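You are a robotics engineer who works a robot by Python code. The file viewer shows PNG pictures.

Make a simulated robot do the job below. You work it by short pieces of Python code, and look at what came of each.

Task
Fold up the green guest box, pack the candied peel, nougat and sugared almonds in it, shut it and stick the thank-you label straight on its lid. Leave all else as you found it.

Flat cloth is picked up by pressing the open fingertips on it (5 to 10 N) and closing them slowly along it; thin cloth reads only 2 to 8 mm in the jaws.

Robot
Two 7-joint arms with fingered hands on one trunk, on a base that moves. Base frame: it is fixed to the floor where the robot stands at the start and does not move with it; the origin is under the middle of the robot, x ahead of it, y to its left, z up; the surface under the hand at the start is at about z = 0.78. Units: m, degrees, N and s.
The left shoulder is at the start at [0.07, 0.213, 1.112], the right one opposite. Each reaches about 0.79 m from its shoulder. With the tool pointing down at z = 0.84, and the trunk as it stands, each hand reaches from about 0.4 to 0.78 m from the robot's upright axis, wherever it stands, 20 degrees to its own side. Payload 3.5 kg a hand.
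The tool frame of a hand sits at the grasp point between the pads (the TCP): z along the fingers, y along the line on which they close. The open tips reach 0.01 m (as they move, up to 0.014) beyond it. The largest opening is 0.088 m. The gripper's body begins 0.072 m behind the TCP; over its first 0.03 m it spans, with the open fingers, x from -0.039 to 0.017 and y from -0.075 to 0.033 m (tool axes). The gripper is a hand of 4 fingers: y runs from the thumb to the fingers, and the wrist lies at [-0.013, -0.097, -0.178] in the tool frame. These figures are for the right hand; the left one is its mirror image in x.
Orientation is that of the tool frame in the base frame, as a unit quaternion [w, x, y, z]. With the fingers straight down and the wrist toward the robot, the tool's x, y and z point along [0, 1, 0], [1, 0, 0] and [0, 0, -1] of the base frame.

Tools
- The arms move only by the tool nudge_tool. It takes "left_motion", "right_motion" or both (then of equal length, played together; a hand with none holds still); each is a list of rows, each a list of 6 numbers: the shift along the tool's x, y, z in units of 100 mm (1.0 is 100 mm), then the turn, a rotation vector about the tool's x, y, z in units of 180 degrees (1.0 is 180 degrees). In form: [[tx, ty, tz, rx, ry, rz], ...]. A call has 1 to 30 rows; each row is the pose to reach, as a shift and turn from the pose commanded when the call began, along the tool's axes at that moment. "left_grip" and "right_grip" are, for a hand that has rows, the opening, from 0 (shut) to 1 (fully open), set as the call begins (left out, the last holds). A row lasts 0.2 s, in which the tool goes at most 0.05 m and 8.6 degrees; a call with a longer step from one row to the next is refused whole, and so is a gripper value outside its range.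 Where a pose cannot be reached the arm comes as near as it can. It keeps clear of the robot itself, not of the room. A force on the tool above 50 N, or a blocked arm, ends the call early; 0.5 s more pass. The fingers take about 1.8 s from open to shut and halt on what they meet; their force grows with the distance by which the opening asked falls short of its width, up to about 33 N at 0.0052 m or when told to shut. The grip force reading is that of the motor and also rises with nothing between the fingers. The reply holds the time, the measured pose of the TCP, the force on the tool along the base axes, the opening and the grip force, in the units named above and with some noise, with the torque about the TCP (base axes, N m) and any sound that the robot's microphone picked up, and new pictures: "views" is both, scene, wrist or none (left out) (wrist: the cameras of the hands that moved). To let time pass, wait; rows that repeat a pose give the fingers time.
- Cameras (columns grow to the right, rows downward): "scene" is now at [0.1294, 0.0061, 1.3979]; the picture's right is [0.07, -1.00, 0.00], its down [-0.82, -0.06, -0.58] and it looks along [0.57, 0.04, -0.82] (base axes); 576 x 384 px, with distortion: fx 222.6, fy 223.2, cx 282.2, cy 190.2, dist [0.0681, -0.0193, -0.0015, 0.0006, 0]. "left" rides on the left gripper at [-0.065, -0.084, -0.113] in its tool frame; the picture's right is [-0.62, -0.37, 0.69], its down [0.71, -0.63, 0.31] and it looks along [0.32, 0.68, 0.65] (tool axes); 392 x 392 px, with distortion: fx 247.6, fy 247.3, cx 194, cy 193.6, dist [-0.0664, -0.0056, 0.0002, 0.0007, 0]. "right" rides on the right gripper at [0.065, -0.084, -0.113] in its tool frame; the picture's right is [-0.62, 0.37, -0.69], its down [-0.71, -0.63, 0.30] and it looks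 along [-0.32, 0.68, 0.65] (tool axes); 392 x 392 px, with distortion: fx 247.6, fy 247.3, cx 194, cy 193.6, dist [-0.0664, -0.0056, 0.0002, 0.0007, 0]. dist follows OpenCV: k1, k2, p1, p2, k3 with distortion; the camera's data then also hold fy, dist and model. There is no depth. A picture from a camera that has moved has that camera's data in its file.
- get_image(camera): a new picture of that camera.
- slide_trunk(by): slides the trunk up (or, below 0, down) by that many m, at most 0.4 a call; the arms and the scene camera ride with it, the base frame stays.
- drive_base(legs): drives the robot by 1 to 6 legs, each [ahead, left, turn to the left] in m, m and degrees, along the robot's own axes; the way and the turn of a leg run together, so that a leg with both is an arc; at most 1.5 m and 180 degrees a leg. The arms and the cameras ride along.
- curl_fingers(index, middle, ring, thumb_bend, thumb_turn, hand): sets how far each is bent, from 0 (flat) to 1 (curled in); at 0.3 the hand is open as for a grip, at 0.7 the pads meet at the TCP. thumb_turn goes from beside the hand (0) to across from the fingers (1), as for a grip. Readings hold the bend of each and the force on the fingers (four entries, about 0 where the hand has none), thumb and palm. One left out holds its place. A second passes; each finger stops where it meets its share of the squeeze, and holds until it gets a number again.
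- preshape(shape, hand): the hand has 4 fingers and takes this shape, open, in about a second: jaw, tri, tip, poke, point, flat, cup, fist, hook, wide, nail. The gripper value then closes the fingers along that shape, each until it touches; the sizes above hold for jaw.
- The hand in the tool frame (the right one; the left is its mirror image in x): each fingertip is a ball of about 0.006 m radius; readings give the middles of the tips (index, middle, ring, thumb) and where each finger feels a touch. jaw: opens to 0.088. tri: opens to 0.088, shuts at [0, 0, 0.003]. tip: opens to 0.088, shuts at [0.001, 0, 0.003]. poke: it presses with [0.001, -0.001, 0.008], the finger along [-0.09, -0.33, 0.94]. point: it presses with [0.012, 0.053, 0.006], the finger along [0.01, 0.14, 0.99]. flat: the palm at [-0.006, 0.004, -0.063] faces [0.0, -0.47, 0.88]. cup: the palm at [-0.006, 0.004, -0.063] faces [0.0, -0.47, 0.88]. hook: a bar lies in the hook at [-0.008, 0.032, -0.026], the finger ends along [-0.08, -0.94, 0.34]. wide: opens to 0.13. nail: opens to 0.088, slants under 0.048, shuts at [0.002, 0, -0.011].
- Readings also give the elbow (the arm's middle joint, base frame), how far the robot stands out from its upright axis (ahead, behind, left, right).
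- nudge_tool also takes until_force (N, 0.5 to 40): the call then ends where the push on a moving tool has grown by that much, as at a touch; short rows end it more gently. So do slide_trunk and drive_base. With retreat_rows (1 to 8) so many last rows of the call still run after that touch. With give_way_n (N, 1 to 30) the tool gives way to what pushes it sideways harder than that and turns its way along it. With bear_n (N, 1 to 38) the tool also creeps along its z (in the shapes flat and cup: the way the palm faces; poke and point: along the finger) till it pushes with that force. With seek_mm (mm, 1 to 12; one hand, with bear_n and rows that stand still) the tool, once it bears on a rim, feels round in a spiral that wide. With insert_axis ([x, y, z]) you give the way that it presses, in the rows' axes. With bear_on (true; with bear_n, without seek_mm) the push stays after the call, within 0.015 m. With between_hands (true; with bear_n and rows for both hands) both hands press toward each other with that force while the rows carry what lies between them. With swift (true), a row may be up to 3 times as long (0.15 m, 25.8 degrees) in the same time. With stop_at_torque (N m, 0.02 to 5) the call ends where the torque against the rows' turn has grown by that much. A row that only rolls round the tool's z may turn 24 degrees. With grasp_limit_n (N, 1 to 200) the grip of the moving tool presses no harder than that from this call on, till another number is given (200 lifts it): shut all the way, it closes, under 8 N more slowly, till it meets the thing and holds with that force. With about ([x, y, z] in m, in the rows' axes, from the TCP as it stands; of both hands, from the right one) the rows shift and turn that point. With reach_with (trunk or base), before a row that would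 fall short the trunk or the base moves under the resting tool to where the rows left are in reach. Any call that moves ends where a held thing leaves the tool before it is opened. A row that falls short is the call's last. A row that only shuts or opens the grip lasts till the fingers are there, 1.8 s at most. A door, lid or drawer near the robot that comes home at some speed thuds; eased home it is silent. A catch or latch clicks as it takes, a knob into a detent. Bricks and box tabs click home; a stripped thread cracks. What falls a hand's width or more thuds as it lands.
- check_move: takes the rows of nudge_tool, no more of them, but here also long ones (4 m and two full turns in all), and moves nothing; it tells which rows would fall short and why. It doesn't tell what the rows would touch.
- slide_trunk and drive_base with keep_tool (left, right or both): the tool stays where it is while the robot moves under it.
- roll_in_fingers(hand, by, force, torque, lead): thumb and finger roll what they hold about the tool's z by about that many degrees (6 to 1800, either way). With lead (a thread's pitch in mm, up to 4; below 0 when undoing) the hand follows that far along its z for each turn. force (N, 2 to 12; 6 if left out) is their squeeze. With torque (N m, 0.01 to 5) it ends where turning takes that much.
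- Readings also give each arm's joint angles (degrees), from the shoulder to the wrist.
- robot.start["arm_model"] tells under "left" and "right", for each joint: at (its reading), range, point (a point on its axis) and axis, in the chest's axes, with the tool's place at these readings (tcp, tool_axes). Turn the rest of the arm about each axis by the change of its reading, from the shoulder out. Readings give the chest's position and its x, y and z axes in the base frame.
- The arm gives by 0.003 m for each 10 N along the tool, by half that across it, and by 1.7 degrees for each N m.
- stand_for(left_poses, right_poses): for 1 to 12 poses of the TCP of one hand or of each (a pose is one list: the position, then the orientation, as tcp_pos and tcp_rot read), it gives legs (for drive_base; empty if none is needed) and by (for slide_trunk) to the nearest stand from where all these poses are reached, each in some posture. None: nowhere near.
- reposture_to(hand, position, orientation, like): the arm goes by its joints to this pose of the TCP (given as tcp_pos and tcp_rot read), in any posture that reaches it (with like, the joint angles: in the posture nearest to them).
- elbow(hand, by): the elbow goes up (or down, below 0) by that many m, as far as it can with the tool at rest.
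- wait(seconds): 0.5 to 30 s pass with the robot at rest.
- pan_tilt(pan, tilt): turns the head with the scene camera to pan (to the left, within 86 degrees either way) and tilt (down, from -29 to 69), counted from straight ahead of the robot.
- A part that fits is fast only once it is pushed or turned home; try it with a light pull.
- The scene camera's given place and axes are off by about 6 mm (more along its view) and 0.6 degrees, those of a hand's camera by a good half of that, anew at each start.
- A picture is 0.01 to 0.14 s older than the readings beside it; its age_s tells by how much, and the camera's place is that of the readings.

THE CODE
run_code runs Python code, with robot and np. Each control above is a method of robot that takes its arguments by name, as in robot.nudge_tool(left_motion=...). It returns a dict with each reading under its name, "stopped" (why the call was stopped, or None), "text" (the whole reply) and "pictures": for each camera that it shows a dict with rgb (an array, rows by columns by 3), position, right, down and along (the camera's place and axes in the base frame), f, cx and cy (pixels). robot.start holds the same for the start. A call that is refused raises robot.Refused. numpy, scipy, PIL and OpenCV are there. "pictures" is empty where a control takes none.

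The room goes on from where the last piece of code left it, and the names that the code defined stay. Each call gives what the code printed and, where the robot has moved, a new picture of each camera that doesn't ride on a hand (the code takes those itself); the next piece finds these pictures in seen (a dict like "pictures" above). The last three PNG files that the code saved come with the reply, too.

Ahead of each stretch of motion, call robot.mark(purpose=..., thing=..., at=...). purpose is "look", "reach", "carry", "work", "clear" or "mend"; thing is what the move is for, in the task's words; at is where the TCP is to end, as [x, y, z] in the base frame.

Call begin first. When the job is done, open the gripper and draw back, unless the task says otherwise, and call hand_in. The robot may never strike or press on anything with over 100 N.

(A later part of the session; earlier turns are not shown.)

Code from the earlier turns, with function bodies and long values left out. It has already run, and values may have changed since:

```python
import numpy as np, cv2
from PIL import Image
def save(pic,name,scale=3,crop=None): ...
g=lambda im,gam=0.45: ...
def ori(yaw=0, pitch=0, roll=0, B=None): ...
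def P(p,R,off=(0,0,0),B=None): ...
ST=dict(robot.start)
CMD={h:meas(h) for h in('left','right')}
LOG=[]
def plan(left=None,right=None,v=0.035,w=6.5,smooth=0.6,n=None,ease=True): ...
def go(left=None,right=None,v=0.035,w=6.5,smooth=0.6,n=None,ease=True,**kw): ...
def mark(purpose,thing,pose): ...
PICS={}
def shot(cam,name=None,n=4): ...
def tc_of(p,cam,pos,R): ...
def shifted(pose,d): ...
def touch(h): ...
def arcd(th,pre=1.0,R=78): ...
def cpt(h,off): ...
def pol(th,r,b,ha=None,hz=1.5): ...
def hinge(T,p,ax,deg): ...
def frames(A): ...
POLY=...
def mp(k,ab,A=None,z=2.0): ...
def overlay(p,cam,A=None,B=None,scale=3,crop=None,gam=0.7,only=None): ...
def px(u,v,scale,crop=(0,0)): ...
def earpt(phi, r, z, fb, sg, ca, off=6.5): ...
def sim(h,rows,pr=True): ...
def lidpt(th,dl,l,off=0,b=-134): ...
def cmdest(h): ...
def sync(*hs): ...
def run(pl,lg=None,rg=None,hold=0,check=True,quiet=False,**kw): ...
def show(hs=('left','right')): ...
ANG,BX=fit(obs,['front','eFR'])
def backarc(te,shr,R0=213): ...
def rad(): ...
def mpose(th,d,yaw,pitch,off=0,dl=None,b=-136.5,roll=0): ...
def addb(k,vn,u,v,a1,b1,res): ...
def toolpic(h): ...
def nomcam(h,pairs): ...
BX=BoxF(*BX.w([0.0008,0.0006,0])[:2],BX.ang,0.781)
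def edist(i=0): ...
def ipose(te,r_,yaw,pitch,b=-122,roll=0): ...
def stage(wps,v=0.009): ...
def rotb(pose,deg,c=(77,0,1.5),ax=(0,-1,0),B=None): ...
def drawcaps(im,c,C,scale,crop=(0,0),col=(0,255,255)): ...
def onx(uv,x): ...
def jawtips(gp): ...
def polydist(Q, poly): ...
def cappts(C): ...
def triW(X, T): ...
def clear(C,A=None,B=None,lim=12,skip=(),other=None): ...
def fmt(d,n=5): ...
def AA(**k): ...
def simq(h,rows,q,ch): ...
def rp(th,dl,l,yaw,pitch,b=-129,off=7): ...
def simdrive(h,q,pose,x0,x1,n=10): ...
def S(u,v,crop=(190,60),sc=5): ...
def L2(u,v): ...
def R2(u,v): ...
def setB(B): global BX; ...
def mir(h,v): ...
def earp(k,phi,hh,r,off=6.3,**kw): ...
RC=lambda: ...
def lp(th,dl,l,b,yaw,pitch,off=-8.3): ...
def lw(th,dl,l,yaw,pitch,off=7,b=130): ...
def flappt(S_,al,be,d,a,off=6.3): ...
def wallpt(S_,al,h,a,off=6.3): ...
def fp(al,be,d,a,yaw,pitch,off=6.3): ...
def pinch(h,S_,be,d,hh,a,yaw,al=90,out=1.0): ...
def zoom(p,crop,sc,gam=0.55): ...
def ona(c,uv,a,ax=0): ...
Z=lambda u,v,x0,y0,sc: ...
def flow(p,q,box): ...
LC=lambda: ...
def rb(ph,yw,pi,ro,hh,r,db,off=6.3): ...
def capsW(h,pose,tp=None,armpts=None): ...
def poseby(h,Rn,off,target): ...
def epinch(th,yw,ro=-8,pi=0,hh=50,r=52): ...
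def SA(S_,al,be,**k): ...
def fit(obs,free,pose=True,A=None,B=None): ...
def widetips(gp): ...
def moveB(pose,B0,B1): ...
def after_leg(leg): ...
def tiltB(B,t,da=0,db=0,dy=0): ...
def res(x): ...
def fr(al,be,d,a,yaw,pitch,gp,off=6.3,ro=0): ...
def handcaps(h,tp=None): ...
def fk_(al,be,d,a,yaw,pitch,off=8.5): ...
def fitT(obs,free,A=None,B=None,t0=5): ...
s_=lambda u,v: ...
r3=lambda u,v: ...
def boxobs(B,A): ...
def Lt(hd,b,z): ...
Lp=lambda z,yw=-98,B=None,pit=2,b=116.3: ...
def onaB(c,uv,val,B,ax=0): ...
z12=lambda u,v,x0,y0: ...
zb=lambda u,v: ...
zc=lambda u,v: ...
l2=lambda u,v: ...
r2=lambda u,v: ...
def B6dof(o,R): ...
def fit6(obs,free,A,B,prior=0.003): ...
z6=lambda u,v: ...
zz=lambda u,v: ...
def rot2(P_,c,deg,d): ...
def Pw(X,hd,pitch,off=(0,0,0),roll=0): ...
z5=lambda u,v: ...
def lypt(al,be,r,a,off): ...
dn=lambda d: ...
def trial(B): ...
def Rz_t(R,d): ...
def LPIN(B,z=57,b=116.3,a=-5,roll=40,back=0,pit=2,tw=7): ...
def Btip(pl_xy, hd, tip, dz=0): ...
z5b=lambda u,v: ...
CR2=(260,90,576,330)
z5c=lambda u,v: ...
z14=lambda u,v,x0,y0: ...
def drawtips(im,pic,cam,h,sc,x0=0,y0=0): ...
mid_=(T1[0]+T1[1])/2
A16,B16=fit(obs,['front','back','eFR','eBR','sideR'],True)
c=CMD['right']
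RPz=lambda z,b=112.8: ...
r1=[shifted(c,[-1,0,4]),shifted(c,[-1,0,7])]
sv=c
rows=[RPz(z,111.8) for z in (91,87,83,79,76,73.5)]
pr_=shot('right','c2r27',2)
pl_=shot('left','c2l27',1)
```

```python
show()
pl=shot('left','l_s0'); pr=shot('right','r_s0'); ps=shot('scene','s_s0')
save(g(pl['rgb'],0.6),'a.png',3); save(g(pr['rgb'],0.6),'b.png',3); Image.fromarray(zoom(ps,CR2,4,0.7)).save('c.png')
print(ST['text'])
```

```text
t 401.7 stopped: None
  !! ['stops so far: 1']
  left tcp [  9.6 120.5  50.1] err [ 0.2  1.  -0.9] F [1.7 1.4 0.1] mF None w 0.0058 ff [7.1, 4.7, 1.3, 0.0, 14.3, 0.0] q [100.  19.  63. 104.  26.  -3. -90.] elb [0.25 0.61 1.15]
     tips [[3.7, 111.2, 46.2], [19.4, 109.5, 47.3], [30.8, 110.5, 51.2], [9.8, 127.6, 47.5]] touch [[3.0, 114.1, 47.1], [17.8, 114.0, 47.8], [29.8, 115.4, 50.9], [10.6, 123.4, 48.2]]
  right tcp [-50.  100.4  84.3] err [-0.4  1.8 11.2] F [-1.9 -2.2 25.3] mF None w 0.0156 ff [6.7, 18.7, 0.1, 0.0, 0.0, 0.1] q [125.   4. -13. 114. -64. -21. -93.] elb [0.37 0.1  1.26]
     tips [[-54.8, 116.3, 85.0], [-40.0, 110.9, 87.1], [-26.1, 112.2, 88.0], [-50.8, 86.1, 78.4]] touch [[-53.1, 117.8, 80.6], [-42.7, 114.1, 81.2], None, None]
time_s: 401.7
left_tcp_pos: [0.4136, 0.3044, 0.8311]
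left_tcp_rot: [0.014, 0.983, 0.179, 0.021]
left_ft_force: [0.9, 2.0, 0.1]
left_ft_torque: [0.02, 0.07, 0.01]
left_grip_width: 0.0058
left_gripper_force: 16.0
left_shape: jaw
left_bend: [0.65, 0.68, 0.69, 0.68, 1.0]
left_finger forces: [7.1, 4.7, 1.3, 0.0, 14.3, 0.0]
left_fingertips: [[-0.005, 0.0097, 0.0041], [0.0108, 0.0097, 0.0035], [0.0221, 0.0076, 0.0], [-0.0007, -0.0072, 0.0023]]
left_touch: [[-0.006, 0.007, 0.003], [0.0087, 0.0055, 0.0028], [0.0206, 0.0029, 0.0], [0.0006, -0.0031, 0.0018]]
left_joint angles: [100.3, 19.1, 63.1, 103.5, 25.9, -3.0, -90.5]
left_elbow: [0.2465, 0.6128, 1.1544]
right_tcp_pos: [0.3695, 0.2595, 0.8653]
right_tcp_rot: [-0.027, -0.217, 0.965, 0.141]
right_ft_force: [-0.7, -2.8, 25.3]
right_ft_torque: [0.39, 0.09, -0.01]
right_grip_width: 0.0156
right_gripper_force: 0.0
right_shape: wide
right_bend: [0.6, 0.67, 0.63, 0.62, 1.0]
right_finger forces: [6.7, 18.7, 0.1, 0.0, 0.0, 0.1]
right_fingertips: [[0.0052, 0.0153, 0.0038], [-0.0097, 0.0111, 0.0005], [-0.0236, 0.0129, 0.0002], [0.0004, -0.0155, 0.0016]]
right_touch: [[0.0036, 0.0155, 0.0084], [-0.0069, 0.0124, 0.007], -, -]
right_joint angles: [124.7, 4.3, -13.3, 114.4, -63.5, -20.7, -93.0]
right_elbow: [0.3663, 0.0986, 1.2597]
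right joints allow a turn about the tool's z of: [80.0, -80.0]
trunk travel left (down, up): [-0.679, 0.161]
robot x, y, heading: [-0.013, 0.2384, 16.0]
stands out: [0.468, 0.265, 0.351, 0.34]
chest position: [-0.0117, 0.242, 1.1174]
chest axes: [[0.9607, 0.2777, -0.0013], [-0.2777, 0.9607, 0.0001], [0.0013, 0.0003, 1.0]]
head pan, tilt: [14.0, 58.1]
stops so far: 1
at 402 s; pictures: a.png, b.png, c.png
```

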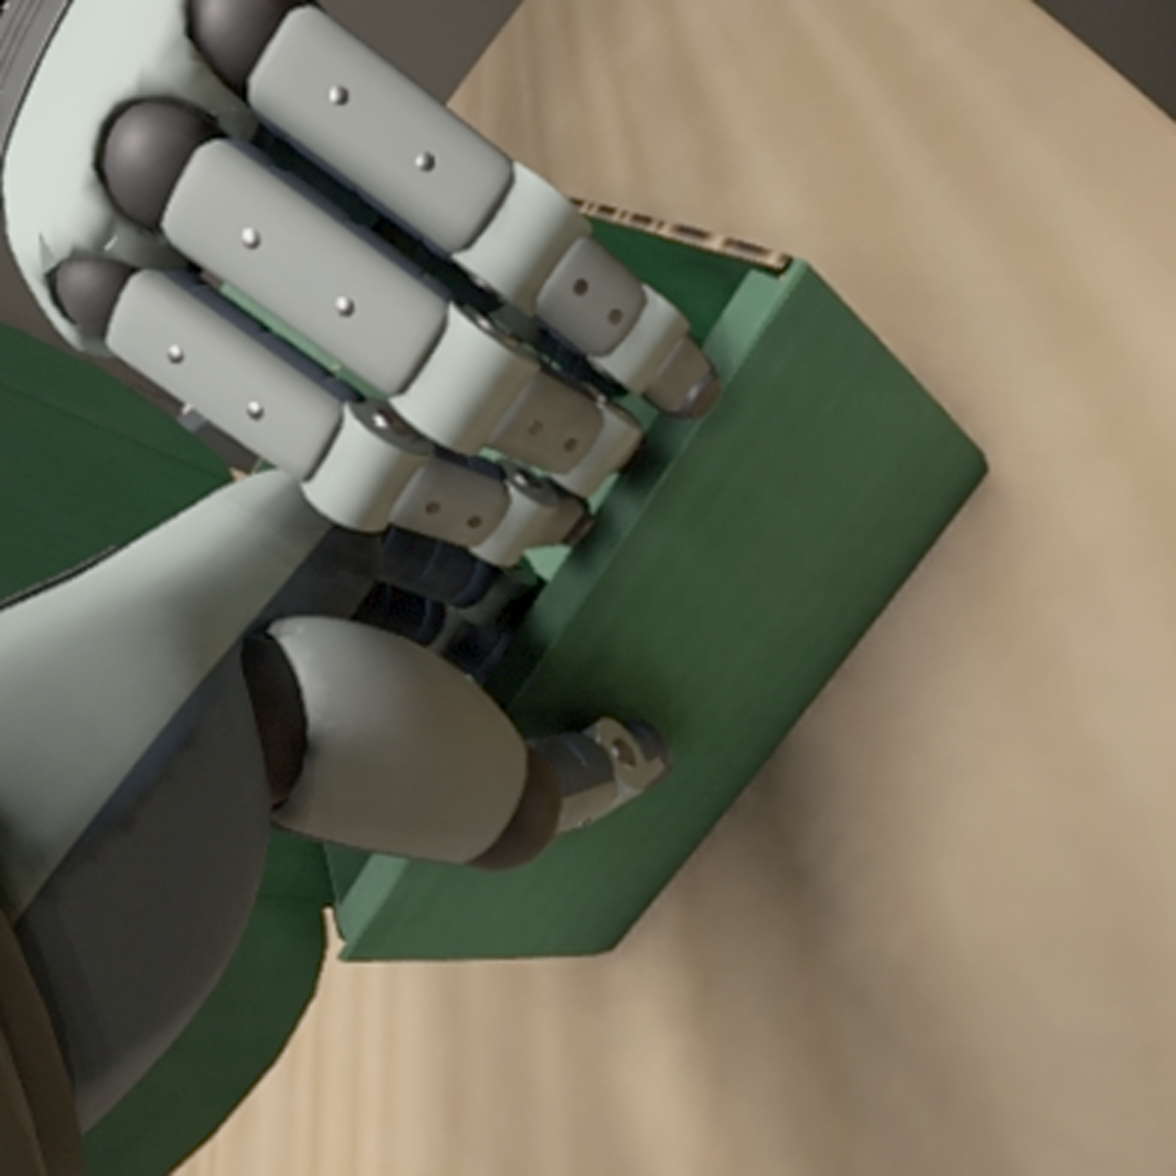

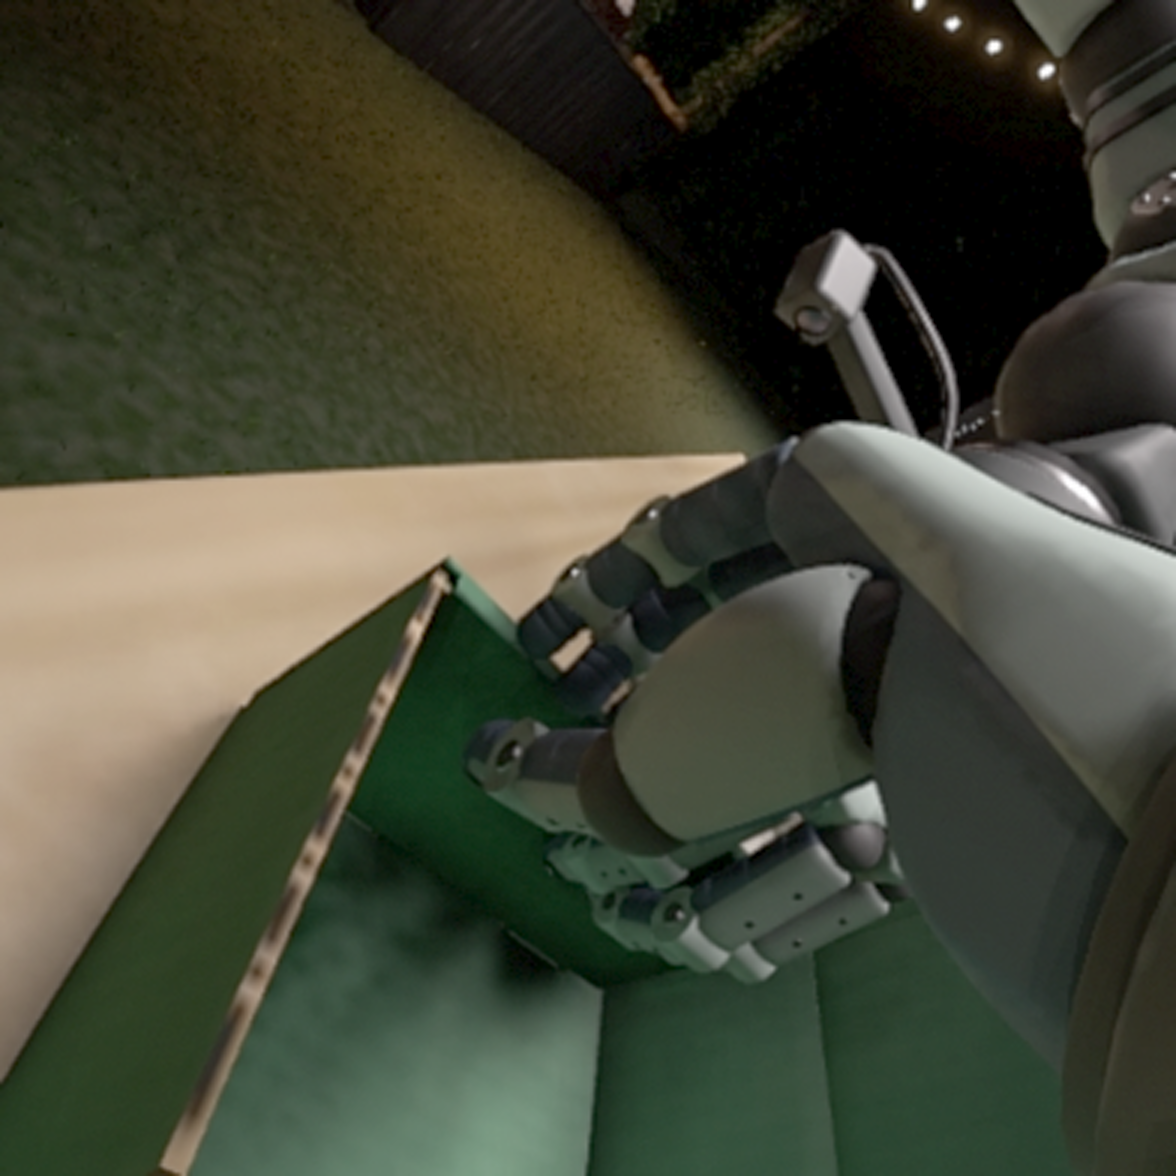

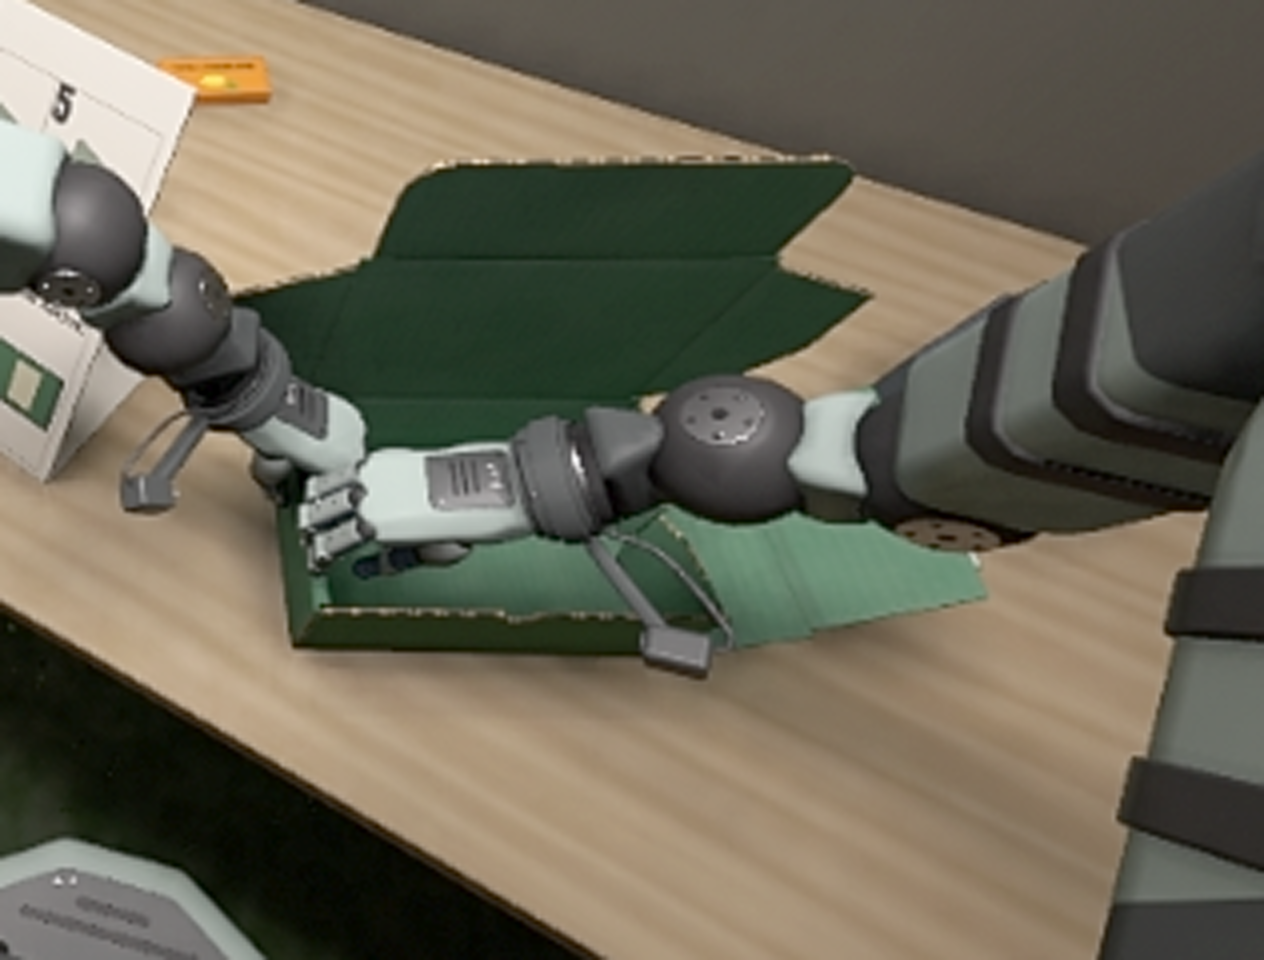

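```python
keys=set()
for i,l in enumerate(LOG):
    for k in l:
        if 'sound' in k.lower() or 'mic' in k.lower() or 'heard' in k.lower(): print(i,l['time_s'],k,l[k])
    keys|=set(l)
print(sorted(keys))
for l in LOG[-12:]: print(l['time_s'],l['stopped'],l['right_ft_force'],l['left_ft_force'],l['left_grip_width'],(BX.b(np.array(l['right_tcp_pos']))*1000).round(1))
pr=shot('right','r_s0',8)
Image.fromarray(zoom(pr,(100,250,240,350),9,0.45)).save('a.png')
A=dict(ANG); A.update(s1L=90,s2L=90)
Image.fromarray(overlay(pr,'right',A,B16,9,(100,250,240,350),0.45)).save('b.png')
```

```text
['chest axes', 'chest position', 'head pan, tilt', "left joints allow a turn about the tool's z of", 'left_bend', 'left_elbow', 'left_finger forces', 'left_fingertips', 'left_ft_force', 'left_ft_torque', 'left_grip_width', 'left_gripper_force', 'left_joint angles', 'left_mean force', 'left_shape', 'left_still pressing with', 'left_tcp_pos', 'left_tcp_rot', 'left_touch', "right joints allow a turn about the tool's z of", 'right_bend', 'right_elbow', 'right_finger forces', 'right_fingertips', 'right_ft_force', 'right_ft_torque', 'right_grip_width', 'right_gripper_force', 'right_joint angles', 'right_mean force', 'right_shape', 'right_still pressing with', 'right_tcp_pos', 'right_tcp_rot', 'right_touch', 'robot x, y, heading', 'stands out', 'stopped', 'stopped in row 10 (right hand)', 'stopped in row 3 (right hand)', 'stopped in row 7 (right hand)', 'stops so far', 'text', 'the right forearm leant on something, up to 24 N', 'time_s', 'trunk travel left (down, up)']
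382.0 None [0.5, -0.2, -0.8] [0.0, 0.2, -0.1] 0.0097 [-51.6  97.2  94.2]
383.9 stopped in row 7 (right hand): the force on the tool changed by as much as was asked; the commanded pose now lies on the row's line, as far along as the tool got [0.3, -1.6, 4.6] [-1.3, 1.0, 2.4] 0.0079 [-51.8 100.6  87.8]
386.7 None [-1.0, -0.3, -0.3] [0.3, -0.6, 1.6] 0.0079 [  25.1 -120.8  101.3]
388.0 None [-0.3, 0.1, 0.1] [-0.2, -1.2, 1.8] 0.0069 [  36.1 -118.8   59. ]
389.9 None [-0.6, 2.1, -0.4] [0.8, -0.2, 1.4] 0.0069 [  35.8 -118.3   58.5]
391.2 None [-1.0, 1.2, 4.7] [2.1, -2.0, 1.9] 0.0068 [  28.6 -118.8   51.6]
392.1 None [-0.1, 0.3, 0.1] [0.8, -0.3, 1.9] 0.0065 [  28.6 -119.2   52.6]
393.9 None [-0.3, -0.3, -0.1] [0.3, -0.4, 2.3] 0.0064 [ -31.7 -119.3   58. ]
395.4 None [-0.1, -1.8, -0.6] [-0.4, 0.7, 1.9] 0.0066 [ -32.4 -119.5   57.8]
396.8 None [-3.9, -3.9, 11.4] [1.8, 2.3, 0.7] 0.0059 [ -28.6 -118.6   52.7]
399.9 None [0.0, -0.6, -0.2] [-0.6, -0.3, 2.1] 0.0059 [-48.2  99.8  95.3]
401.7 None [-0.7, -2.8, 25.3] [0.9, 2.0, 0.1] 0.0058 [-50.  100.4  84.3]
at 402 s; pictures: a.png, b.png
```

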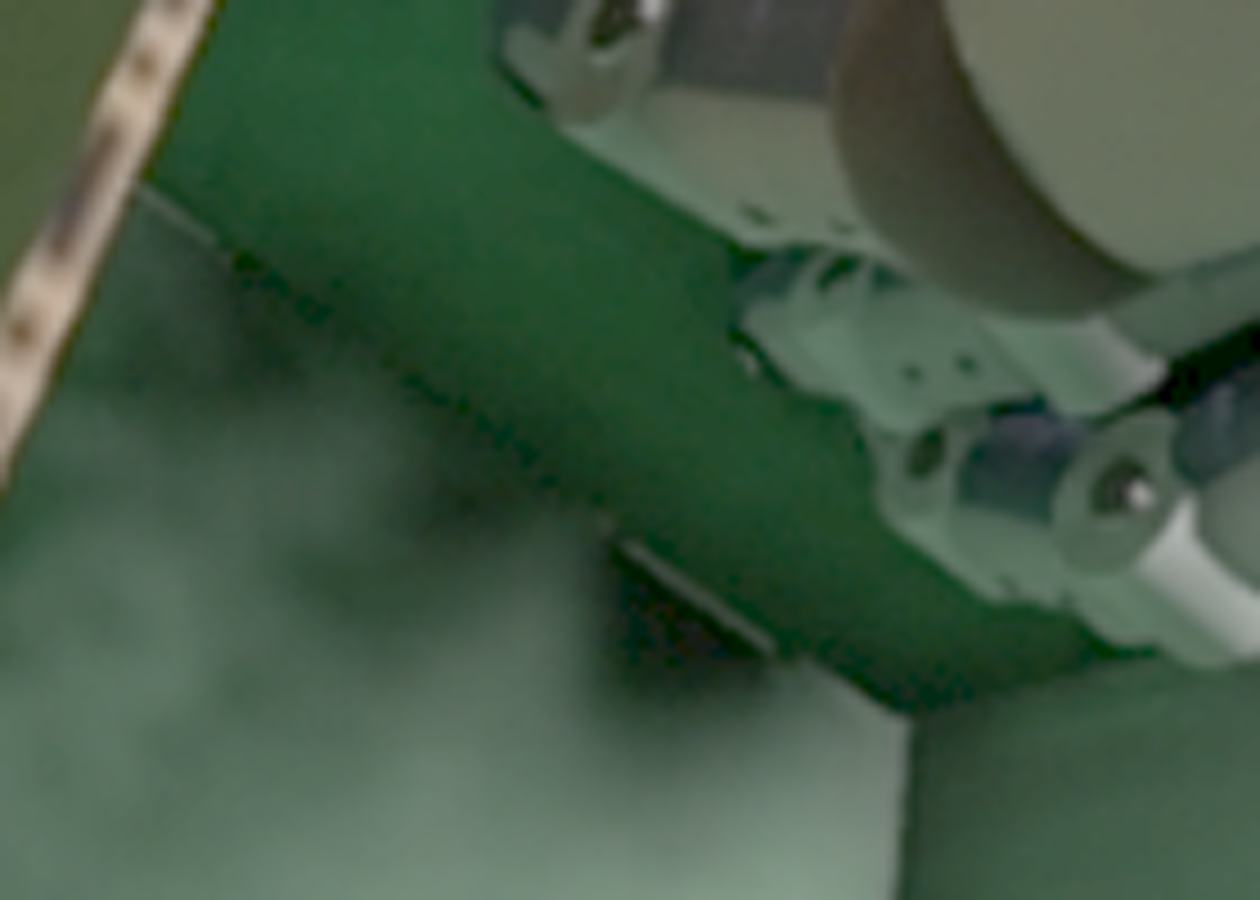

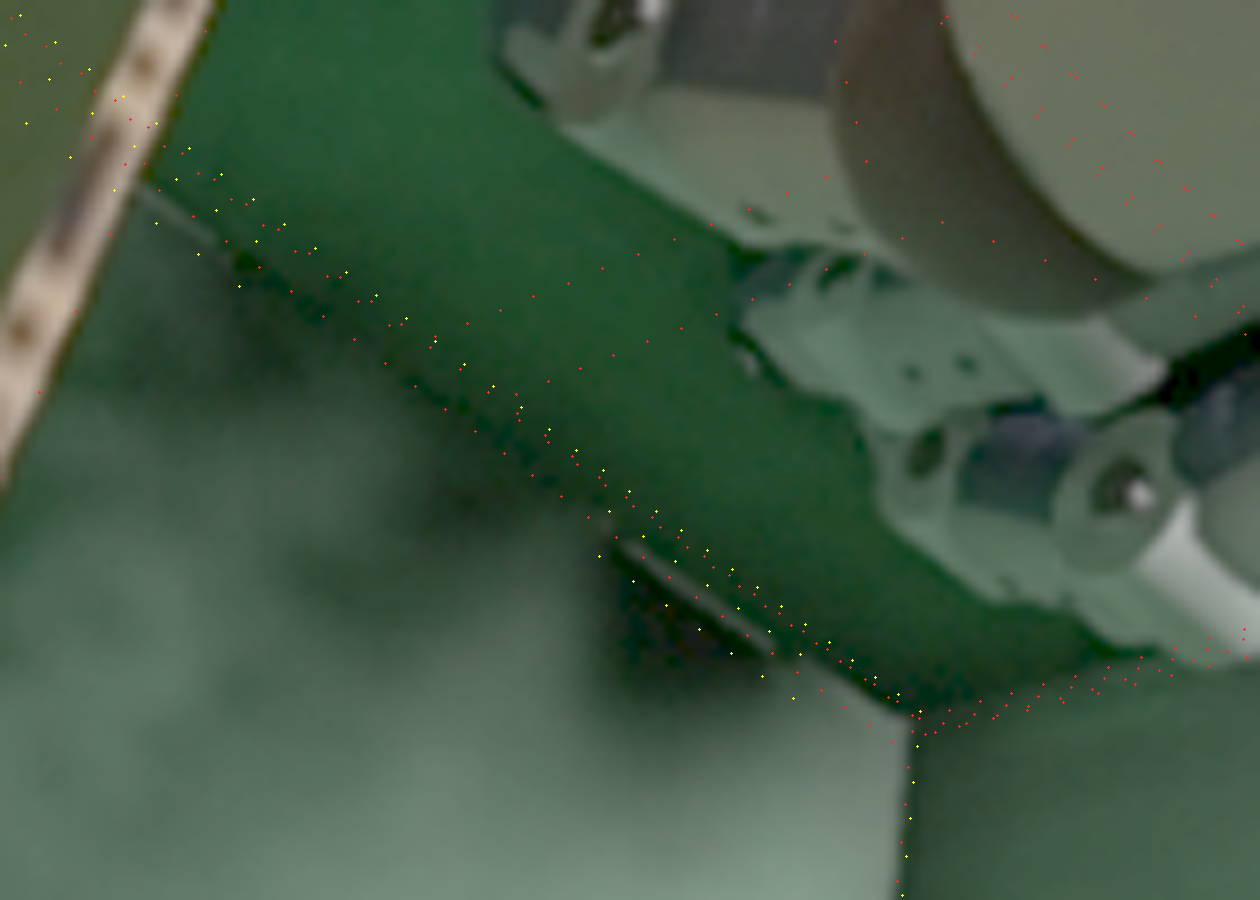

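```python
mark('clear','left side wall of the guest box',CMD['left'])
r=run({'left':[CMD['left']]*2},lg=0.19)
show(['right'])
pr=shot('right','r_s1',8); pl=shot('left','l_s1',4)
Image.fromarray(zoom(pr,(100,250,240,350),9,0.45)).save('a.png')
save(g(pl['rgb'],0.6),'b.png',3)
```

```text
t 404.3 stopped: None
  !! ['stops so far: 1']
  left tcp [  7.6 120.2  52.2] err [-1.8  0.7  1.2] F [0.3 0.2 0.1] mF [ 0.56  0.23 -0.31] w 0.0166 ff [0.0, 0.0, 0.1, 0.0, 0.1, 0.1] q [100.  19.  63. 103.  26.  -3. -90.] elb [0.25 0.61 1.16]
     tips [[0.3, 107.3, 48.4], [15.4, 105.6, 50.2], [29.2, 103.7, 53.8], [8.8, 135.0, 49.5]] touch None
t 404.3 stopped: None
  !! ['stops so far: 1']
  right tcp [-49.5  99.5  85.6] err [ 0.1  0.9 12.5] F [ 0.2 -1.1 26.9] mF [-2.11 -1.77 25.93] w 0.0156 ff [17.3, 13.3, 0.0, 0.1, 0.0, 0.0] q [125.   4. -13. 114. -64. -21. -93.] elb [0.37 0.1  1.26]
     tips [[-54.8, 116.1, 85.7], [-39.5, 112.5, 85.9], [-25.5, 111.1, 89.3], [-50.3, 85.1, 79.6]] touch [[-57.8, 119.8, 80.9], [-42.4, 115.9, 82.0], None, None]
at 404 s; pictures: scene, a.png, b.png
```

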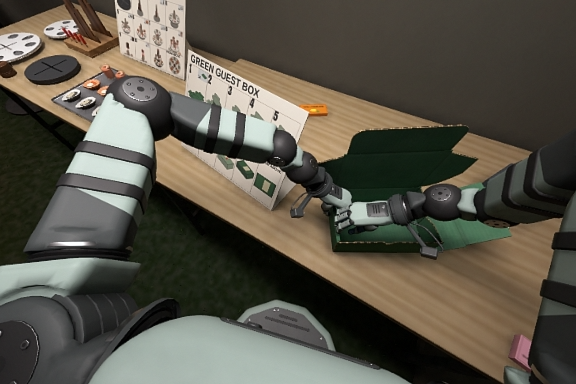

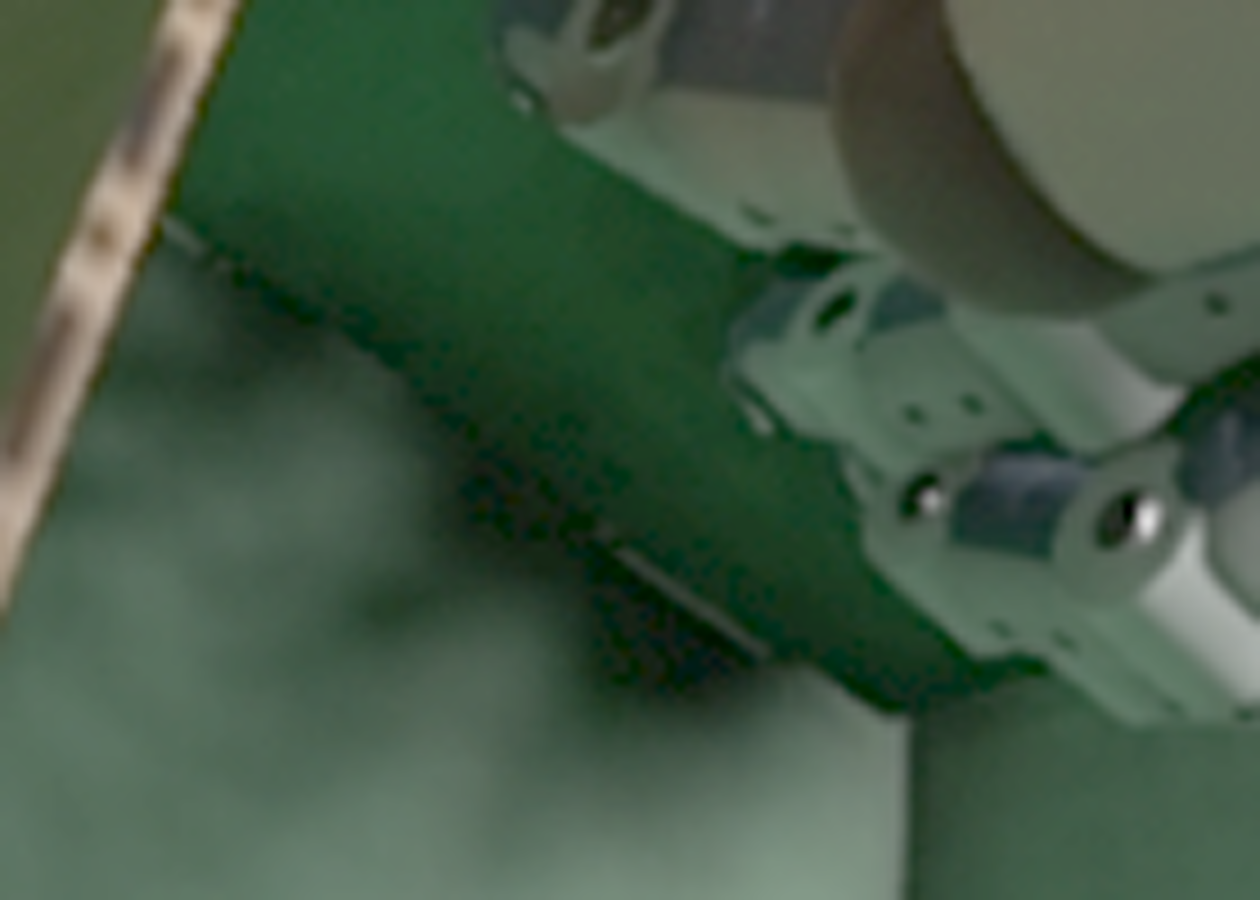

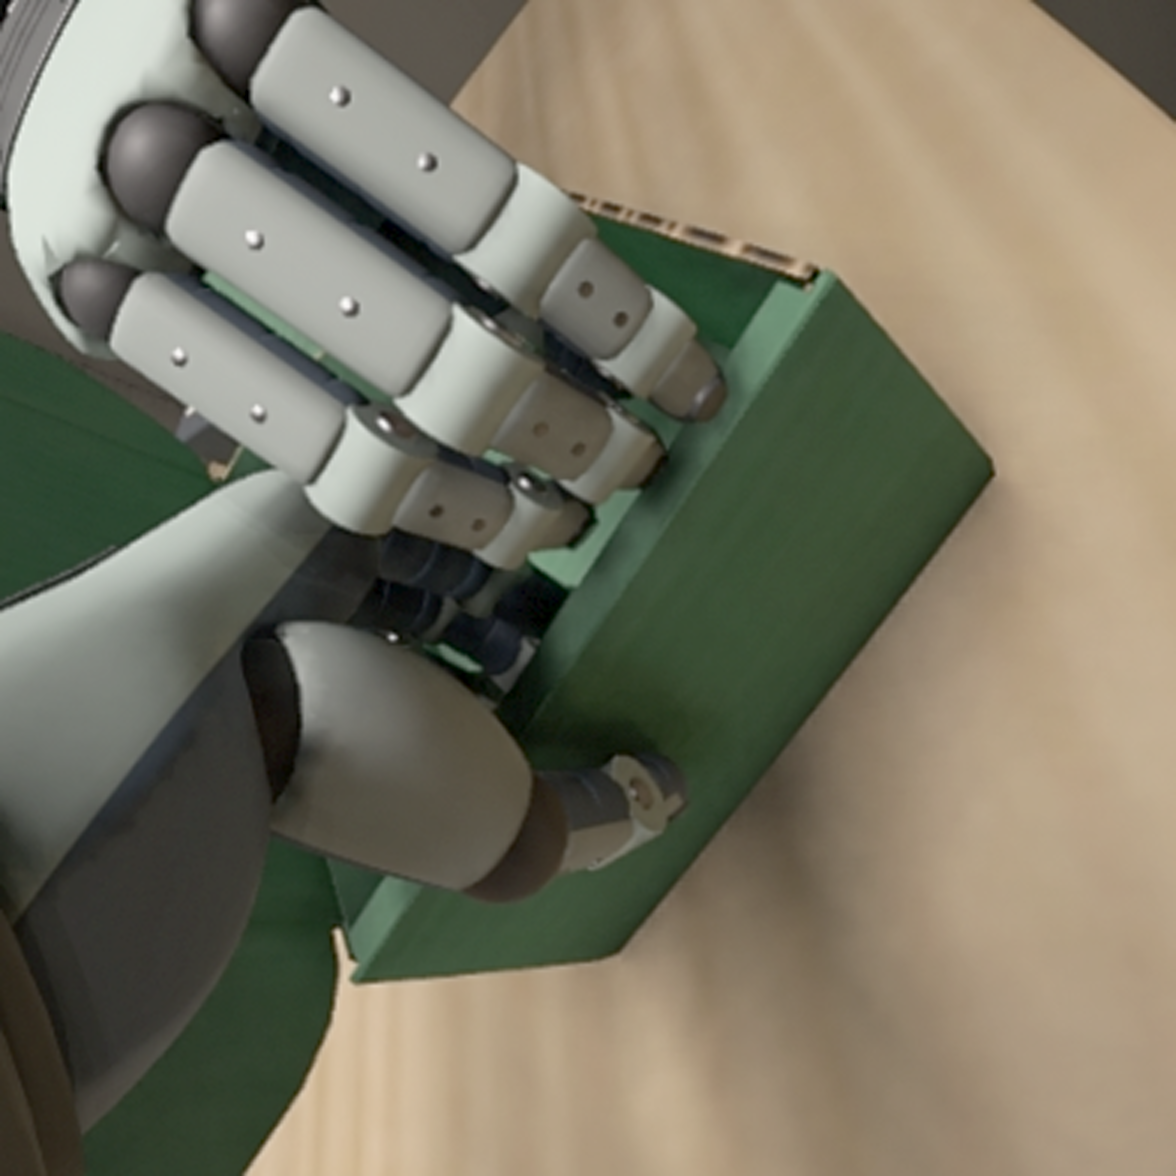

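```python
tg=RPz(100,108)
mark('clear','left side wall of the guest box',tg)
r=go(right=[RPz(88,111.8),tg],v=0.012,hold=2)
show(['left'])
pr=shot('right','r_s2',8); pl=shot('left','l_s2',4)
Image.fromarray(zoom(pr,(90,170,260,360),6,0.45)).save('a.png')
save(g(pl['rgb'],0.6),'b.png',3)
```

```text
t 406.2 stopped: None
  !! ['stops so far: 1']
  right tcp [-48.6  94.2 100.2] err [ 1.  -0.6  0.6] F [0.5 0.4 0.4] mF [-0.05  0.12  0.01] w 0.0161 ff [0.0, 0.1, 0.1, 0.0, 0.1, 0.1] q [128.   4. -14. 116. -63. -22. -91.] elb [0.36 0.1  1.28]
     tips [[-52.6, 107.9, 100.6], [-38.6, 108.7, 99.7], [-24.6, 105.9, 103.4], [-49.5, 79.7, 94.6]] touch None
t 406.2 stopped: None
  !! ['stops so far: 1']
  left tcp [ 11.1 118.1  52.3] err [ 1.7 -1.5  1.3] F [ 0.5  0.1 -0.4] mF [-0.01 -0.11  0.15] w 0.0167 ff [0.0, 0.0, 0.1, 0.0, 0.0, 0.0] q [100.  19.  63. 104.  26.  -3. -90.] elb [0.25 0.61 1.16]
     tips [[3.8, 105.1, 48.5], [19.0, 103.5, 50.3], [32.7, 101.6, 53.8], [12.3, 132.8, 49.6]] touch None
at 406 s; pictures: scene, a.png, b.png
```

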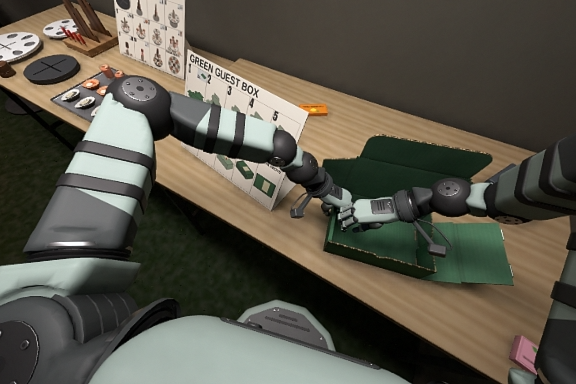

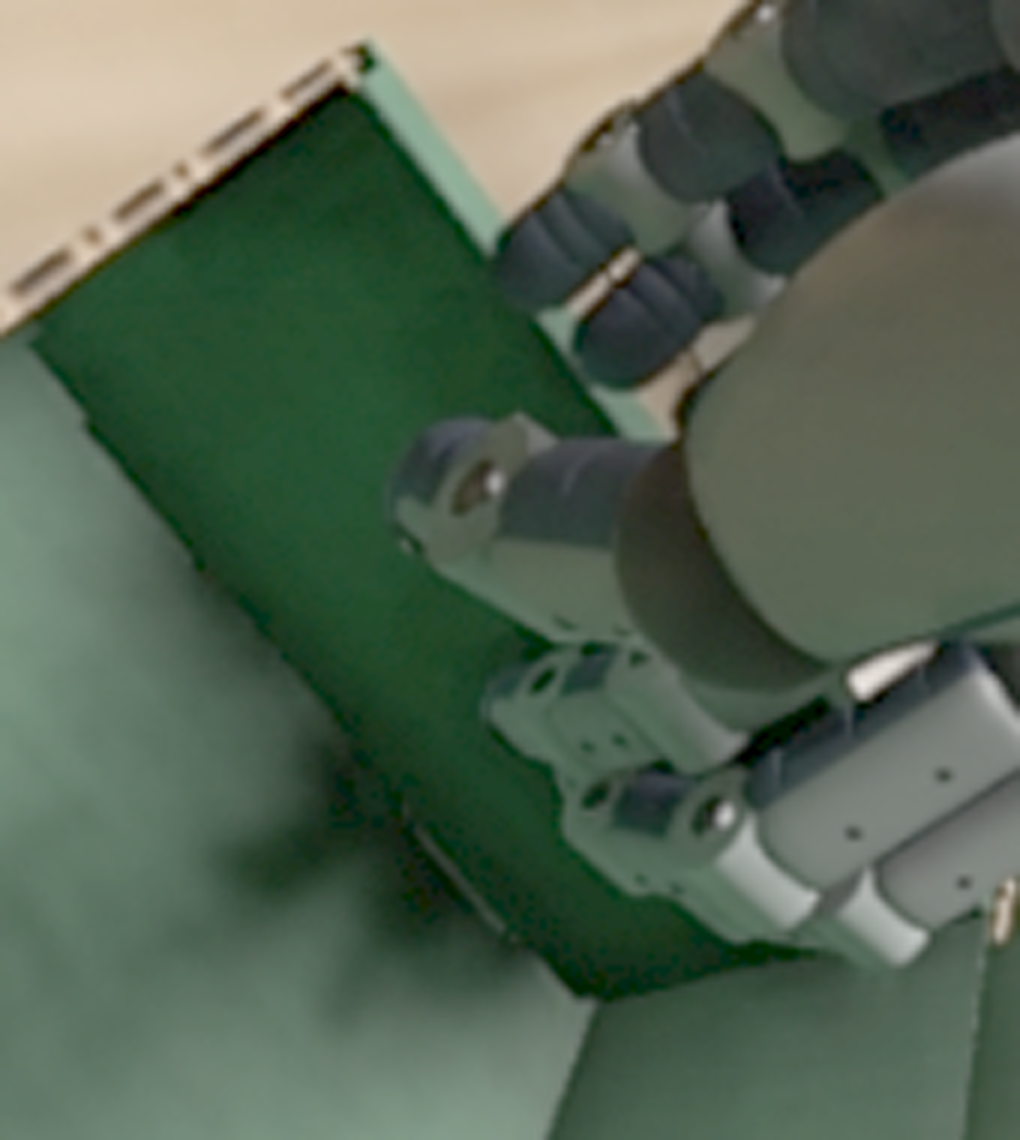

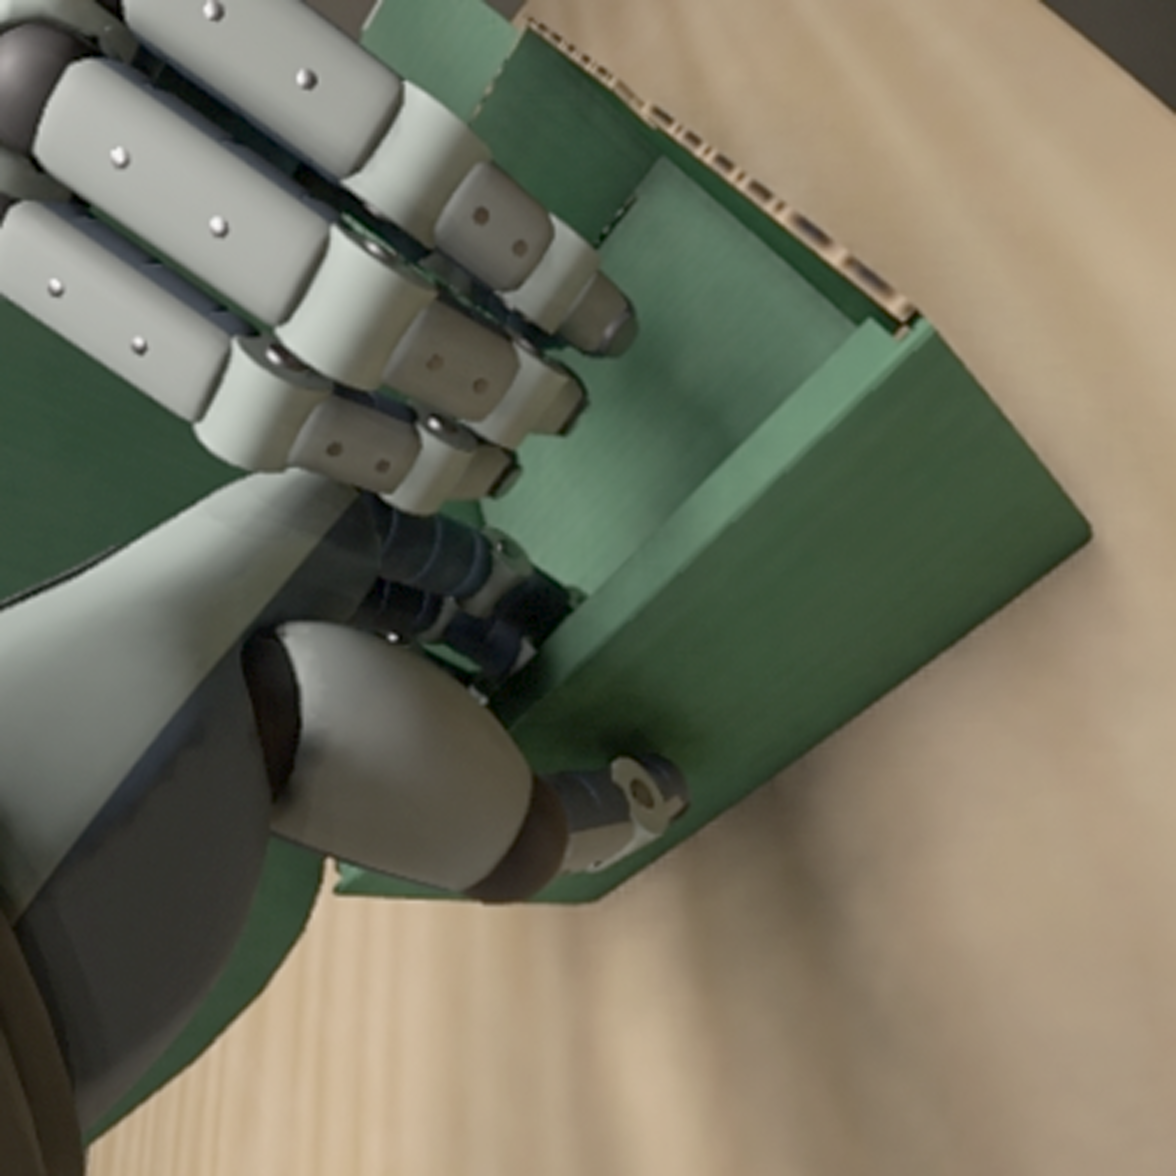

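```python
print(POLY)
ps=shot('scene','s_s2',6)
Image.fromarray(zoom(ps,CR2,5,0.7)).save('a.png')
save(g(pr['rgb'],0.5),'b.png',3)
Image.fromarray(zoom(pr,(90,215,200,345),10,0.4)).save('c.png')
```

```text
{'base': [(-77, -120), (77, -120), (77, 120), (-77, 120)], 'front': [(-77, -117.5), (-77, 117.5), (-155, 117.5), (-155, 11), (-147, 7.5), (-144, 0), (-147, -7.5), (-155, -11), (-155, -117.5)], 'back': [(77, -117.5), (77, 117.5), (156, 117.5), (156, -117.5)], 'lid': [(156, -109), (156, 109), (305, 109), (305, -109)], 'tuck': [(305, -104), (305, 104), (361, 104), (372, 99), (376, 89), (376, -89), (372, -99), (361, -104)], 'wingL': [(158, 109), (160, 121), (167, 134), (183, 151), (202, 166), (222, 179), (274, 179), (298, 109)], 'eFL': [(-80, 117.5), (-80, 185.5), (-83, 189.0), (-136, 189.0), (-150, 162.5), (-153, 117.5)], 'eBL': [(80, 117.5), (80, 185.5), (83, 189.0), (136, 189.0), (150, 162.5), (153, 117.5)], 'sideL': [(-77.5, 120), (77.5, 120), (77.5, 198), (-77.5, 198)], 's1L': [(-73.5, 198), (73.5, 198), (73.5, 205.5), (-73.5, 205.5)], 's2L': [(-73.5, 205.5), (73.5, 205.5), (70.5, 281), (-70.5, 281)], 'wingR': [(158, -109), (160, -121), (167, -134), (183, -151), (202, -166), (222, -179), (274, -179), (298, -109)], 'eFR': [(-80, -117.5), (-80, -185.5), (-83, -189.0), (-136, -189.0), (-150, -162.5), (-153, -117.5)], 'eBR': [(80, -117.5), (80, -185.5), (83, -189.0), (136, -189.0), (150, -162.5), (153, -117.5)], 'sideR': [(-77.5, -120), (77.5, -120), (77.5, -198), (-77.5, -198)], 's1R': [(-73.5, -198), (73.5, -198), (73.5, -205.5), (-73.5, -205.5)], 's2R': [(-73.5, -205.5), (73.5, -205.5), (70.5, -281), (-70.5, -281)]}
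at 406 s; pictures: a.png, b.png, c.png
```

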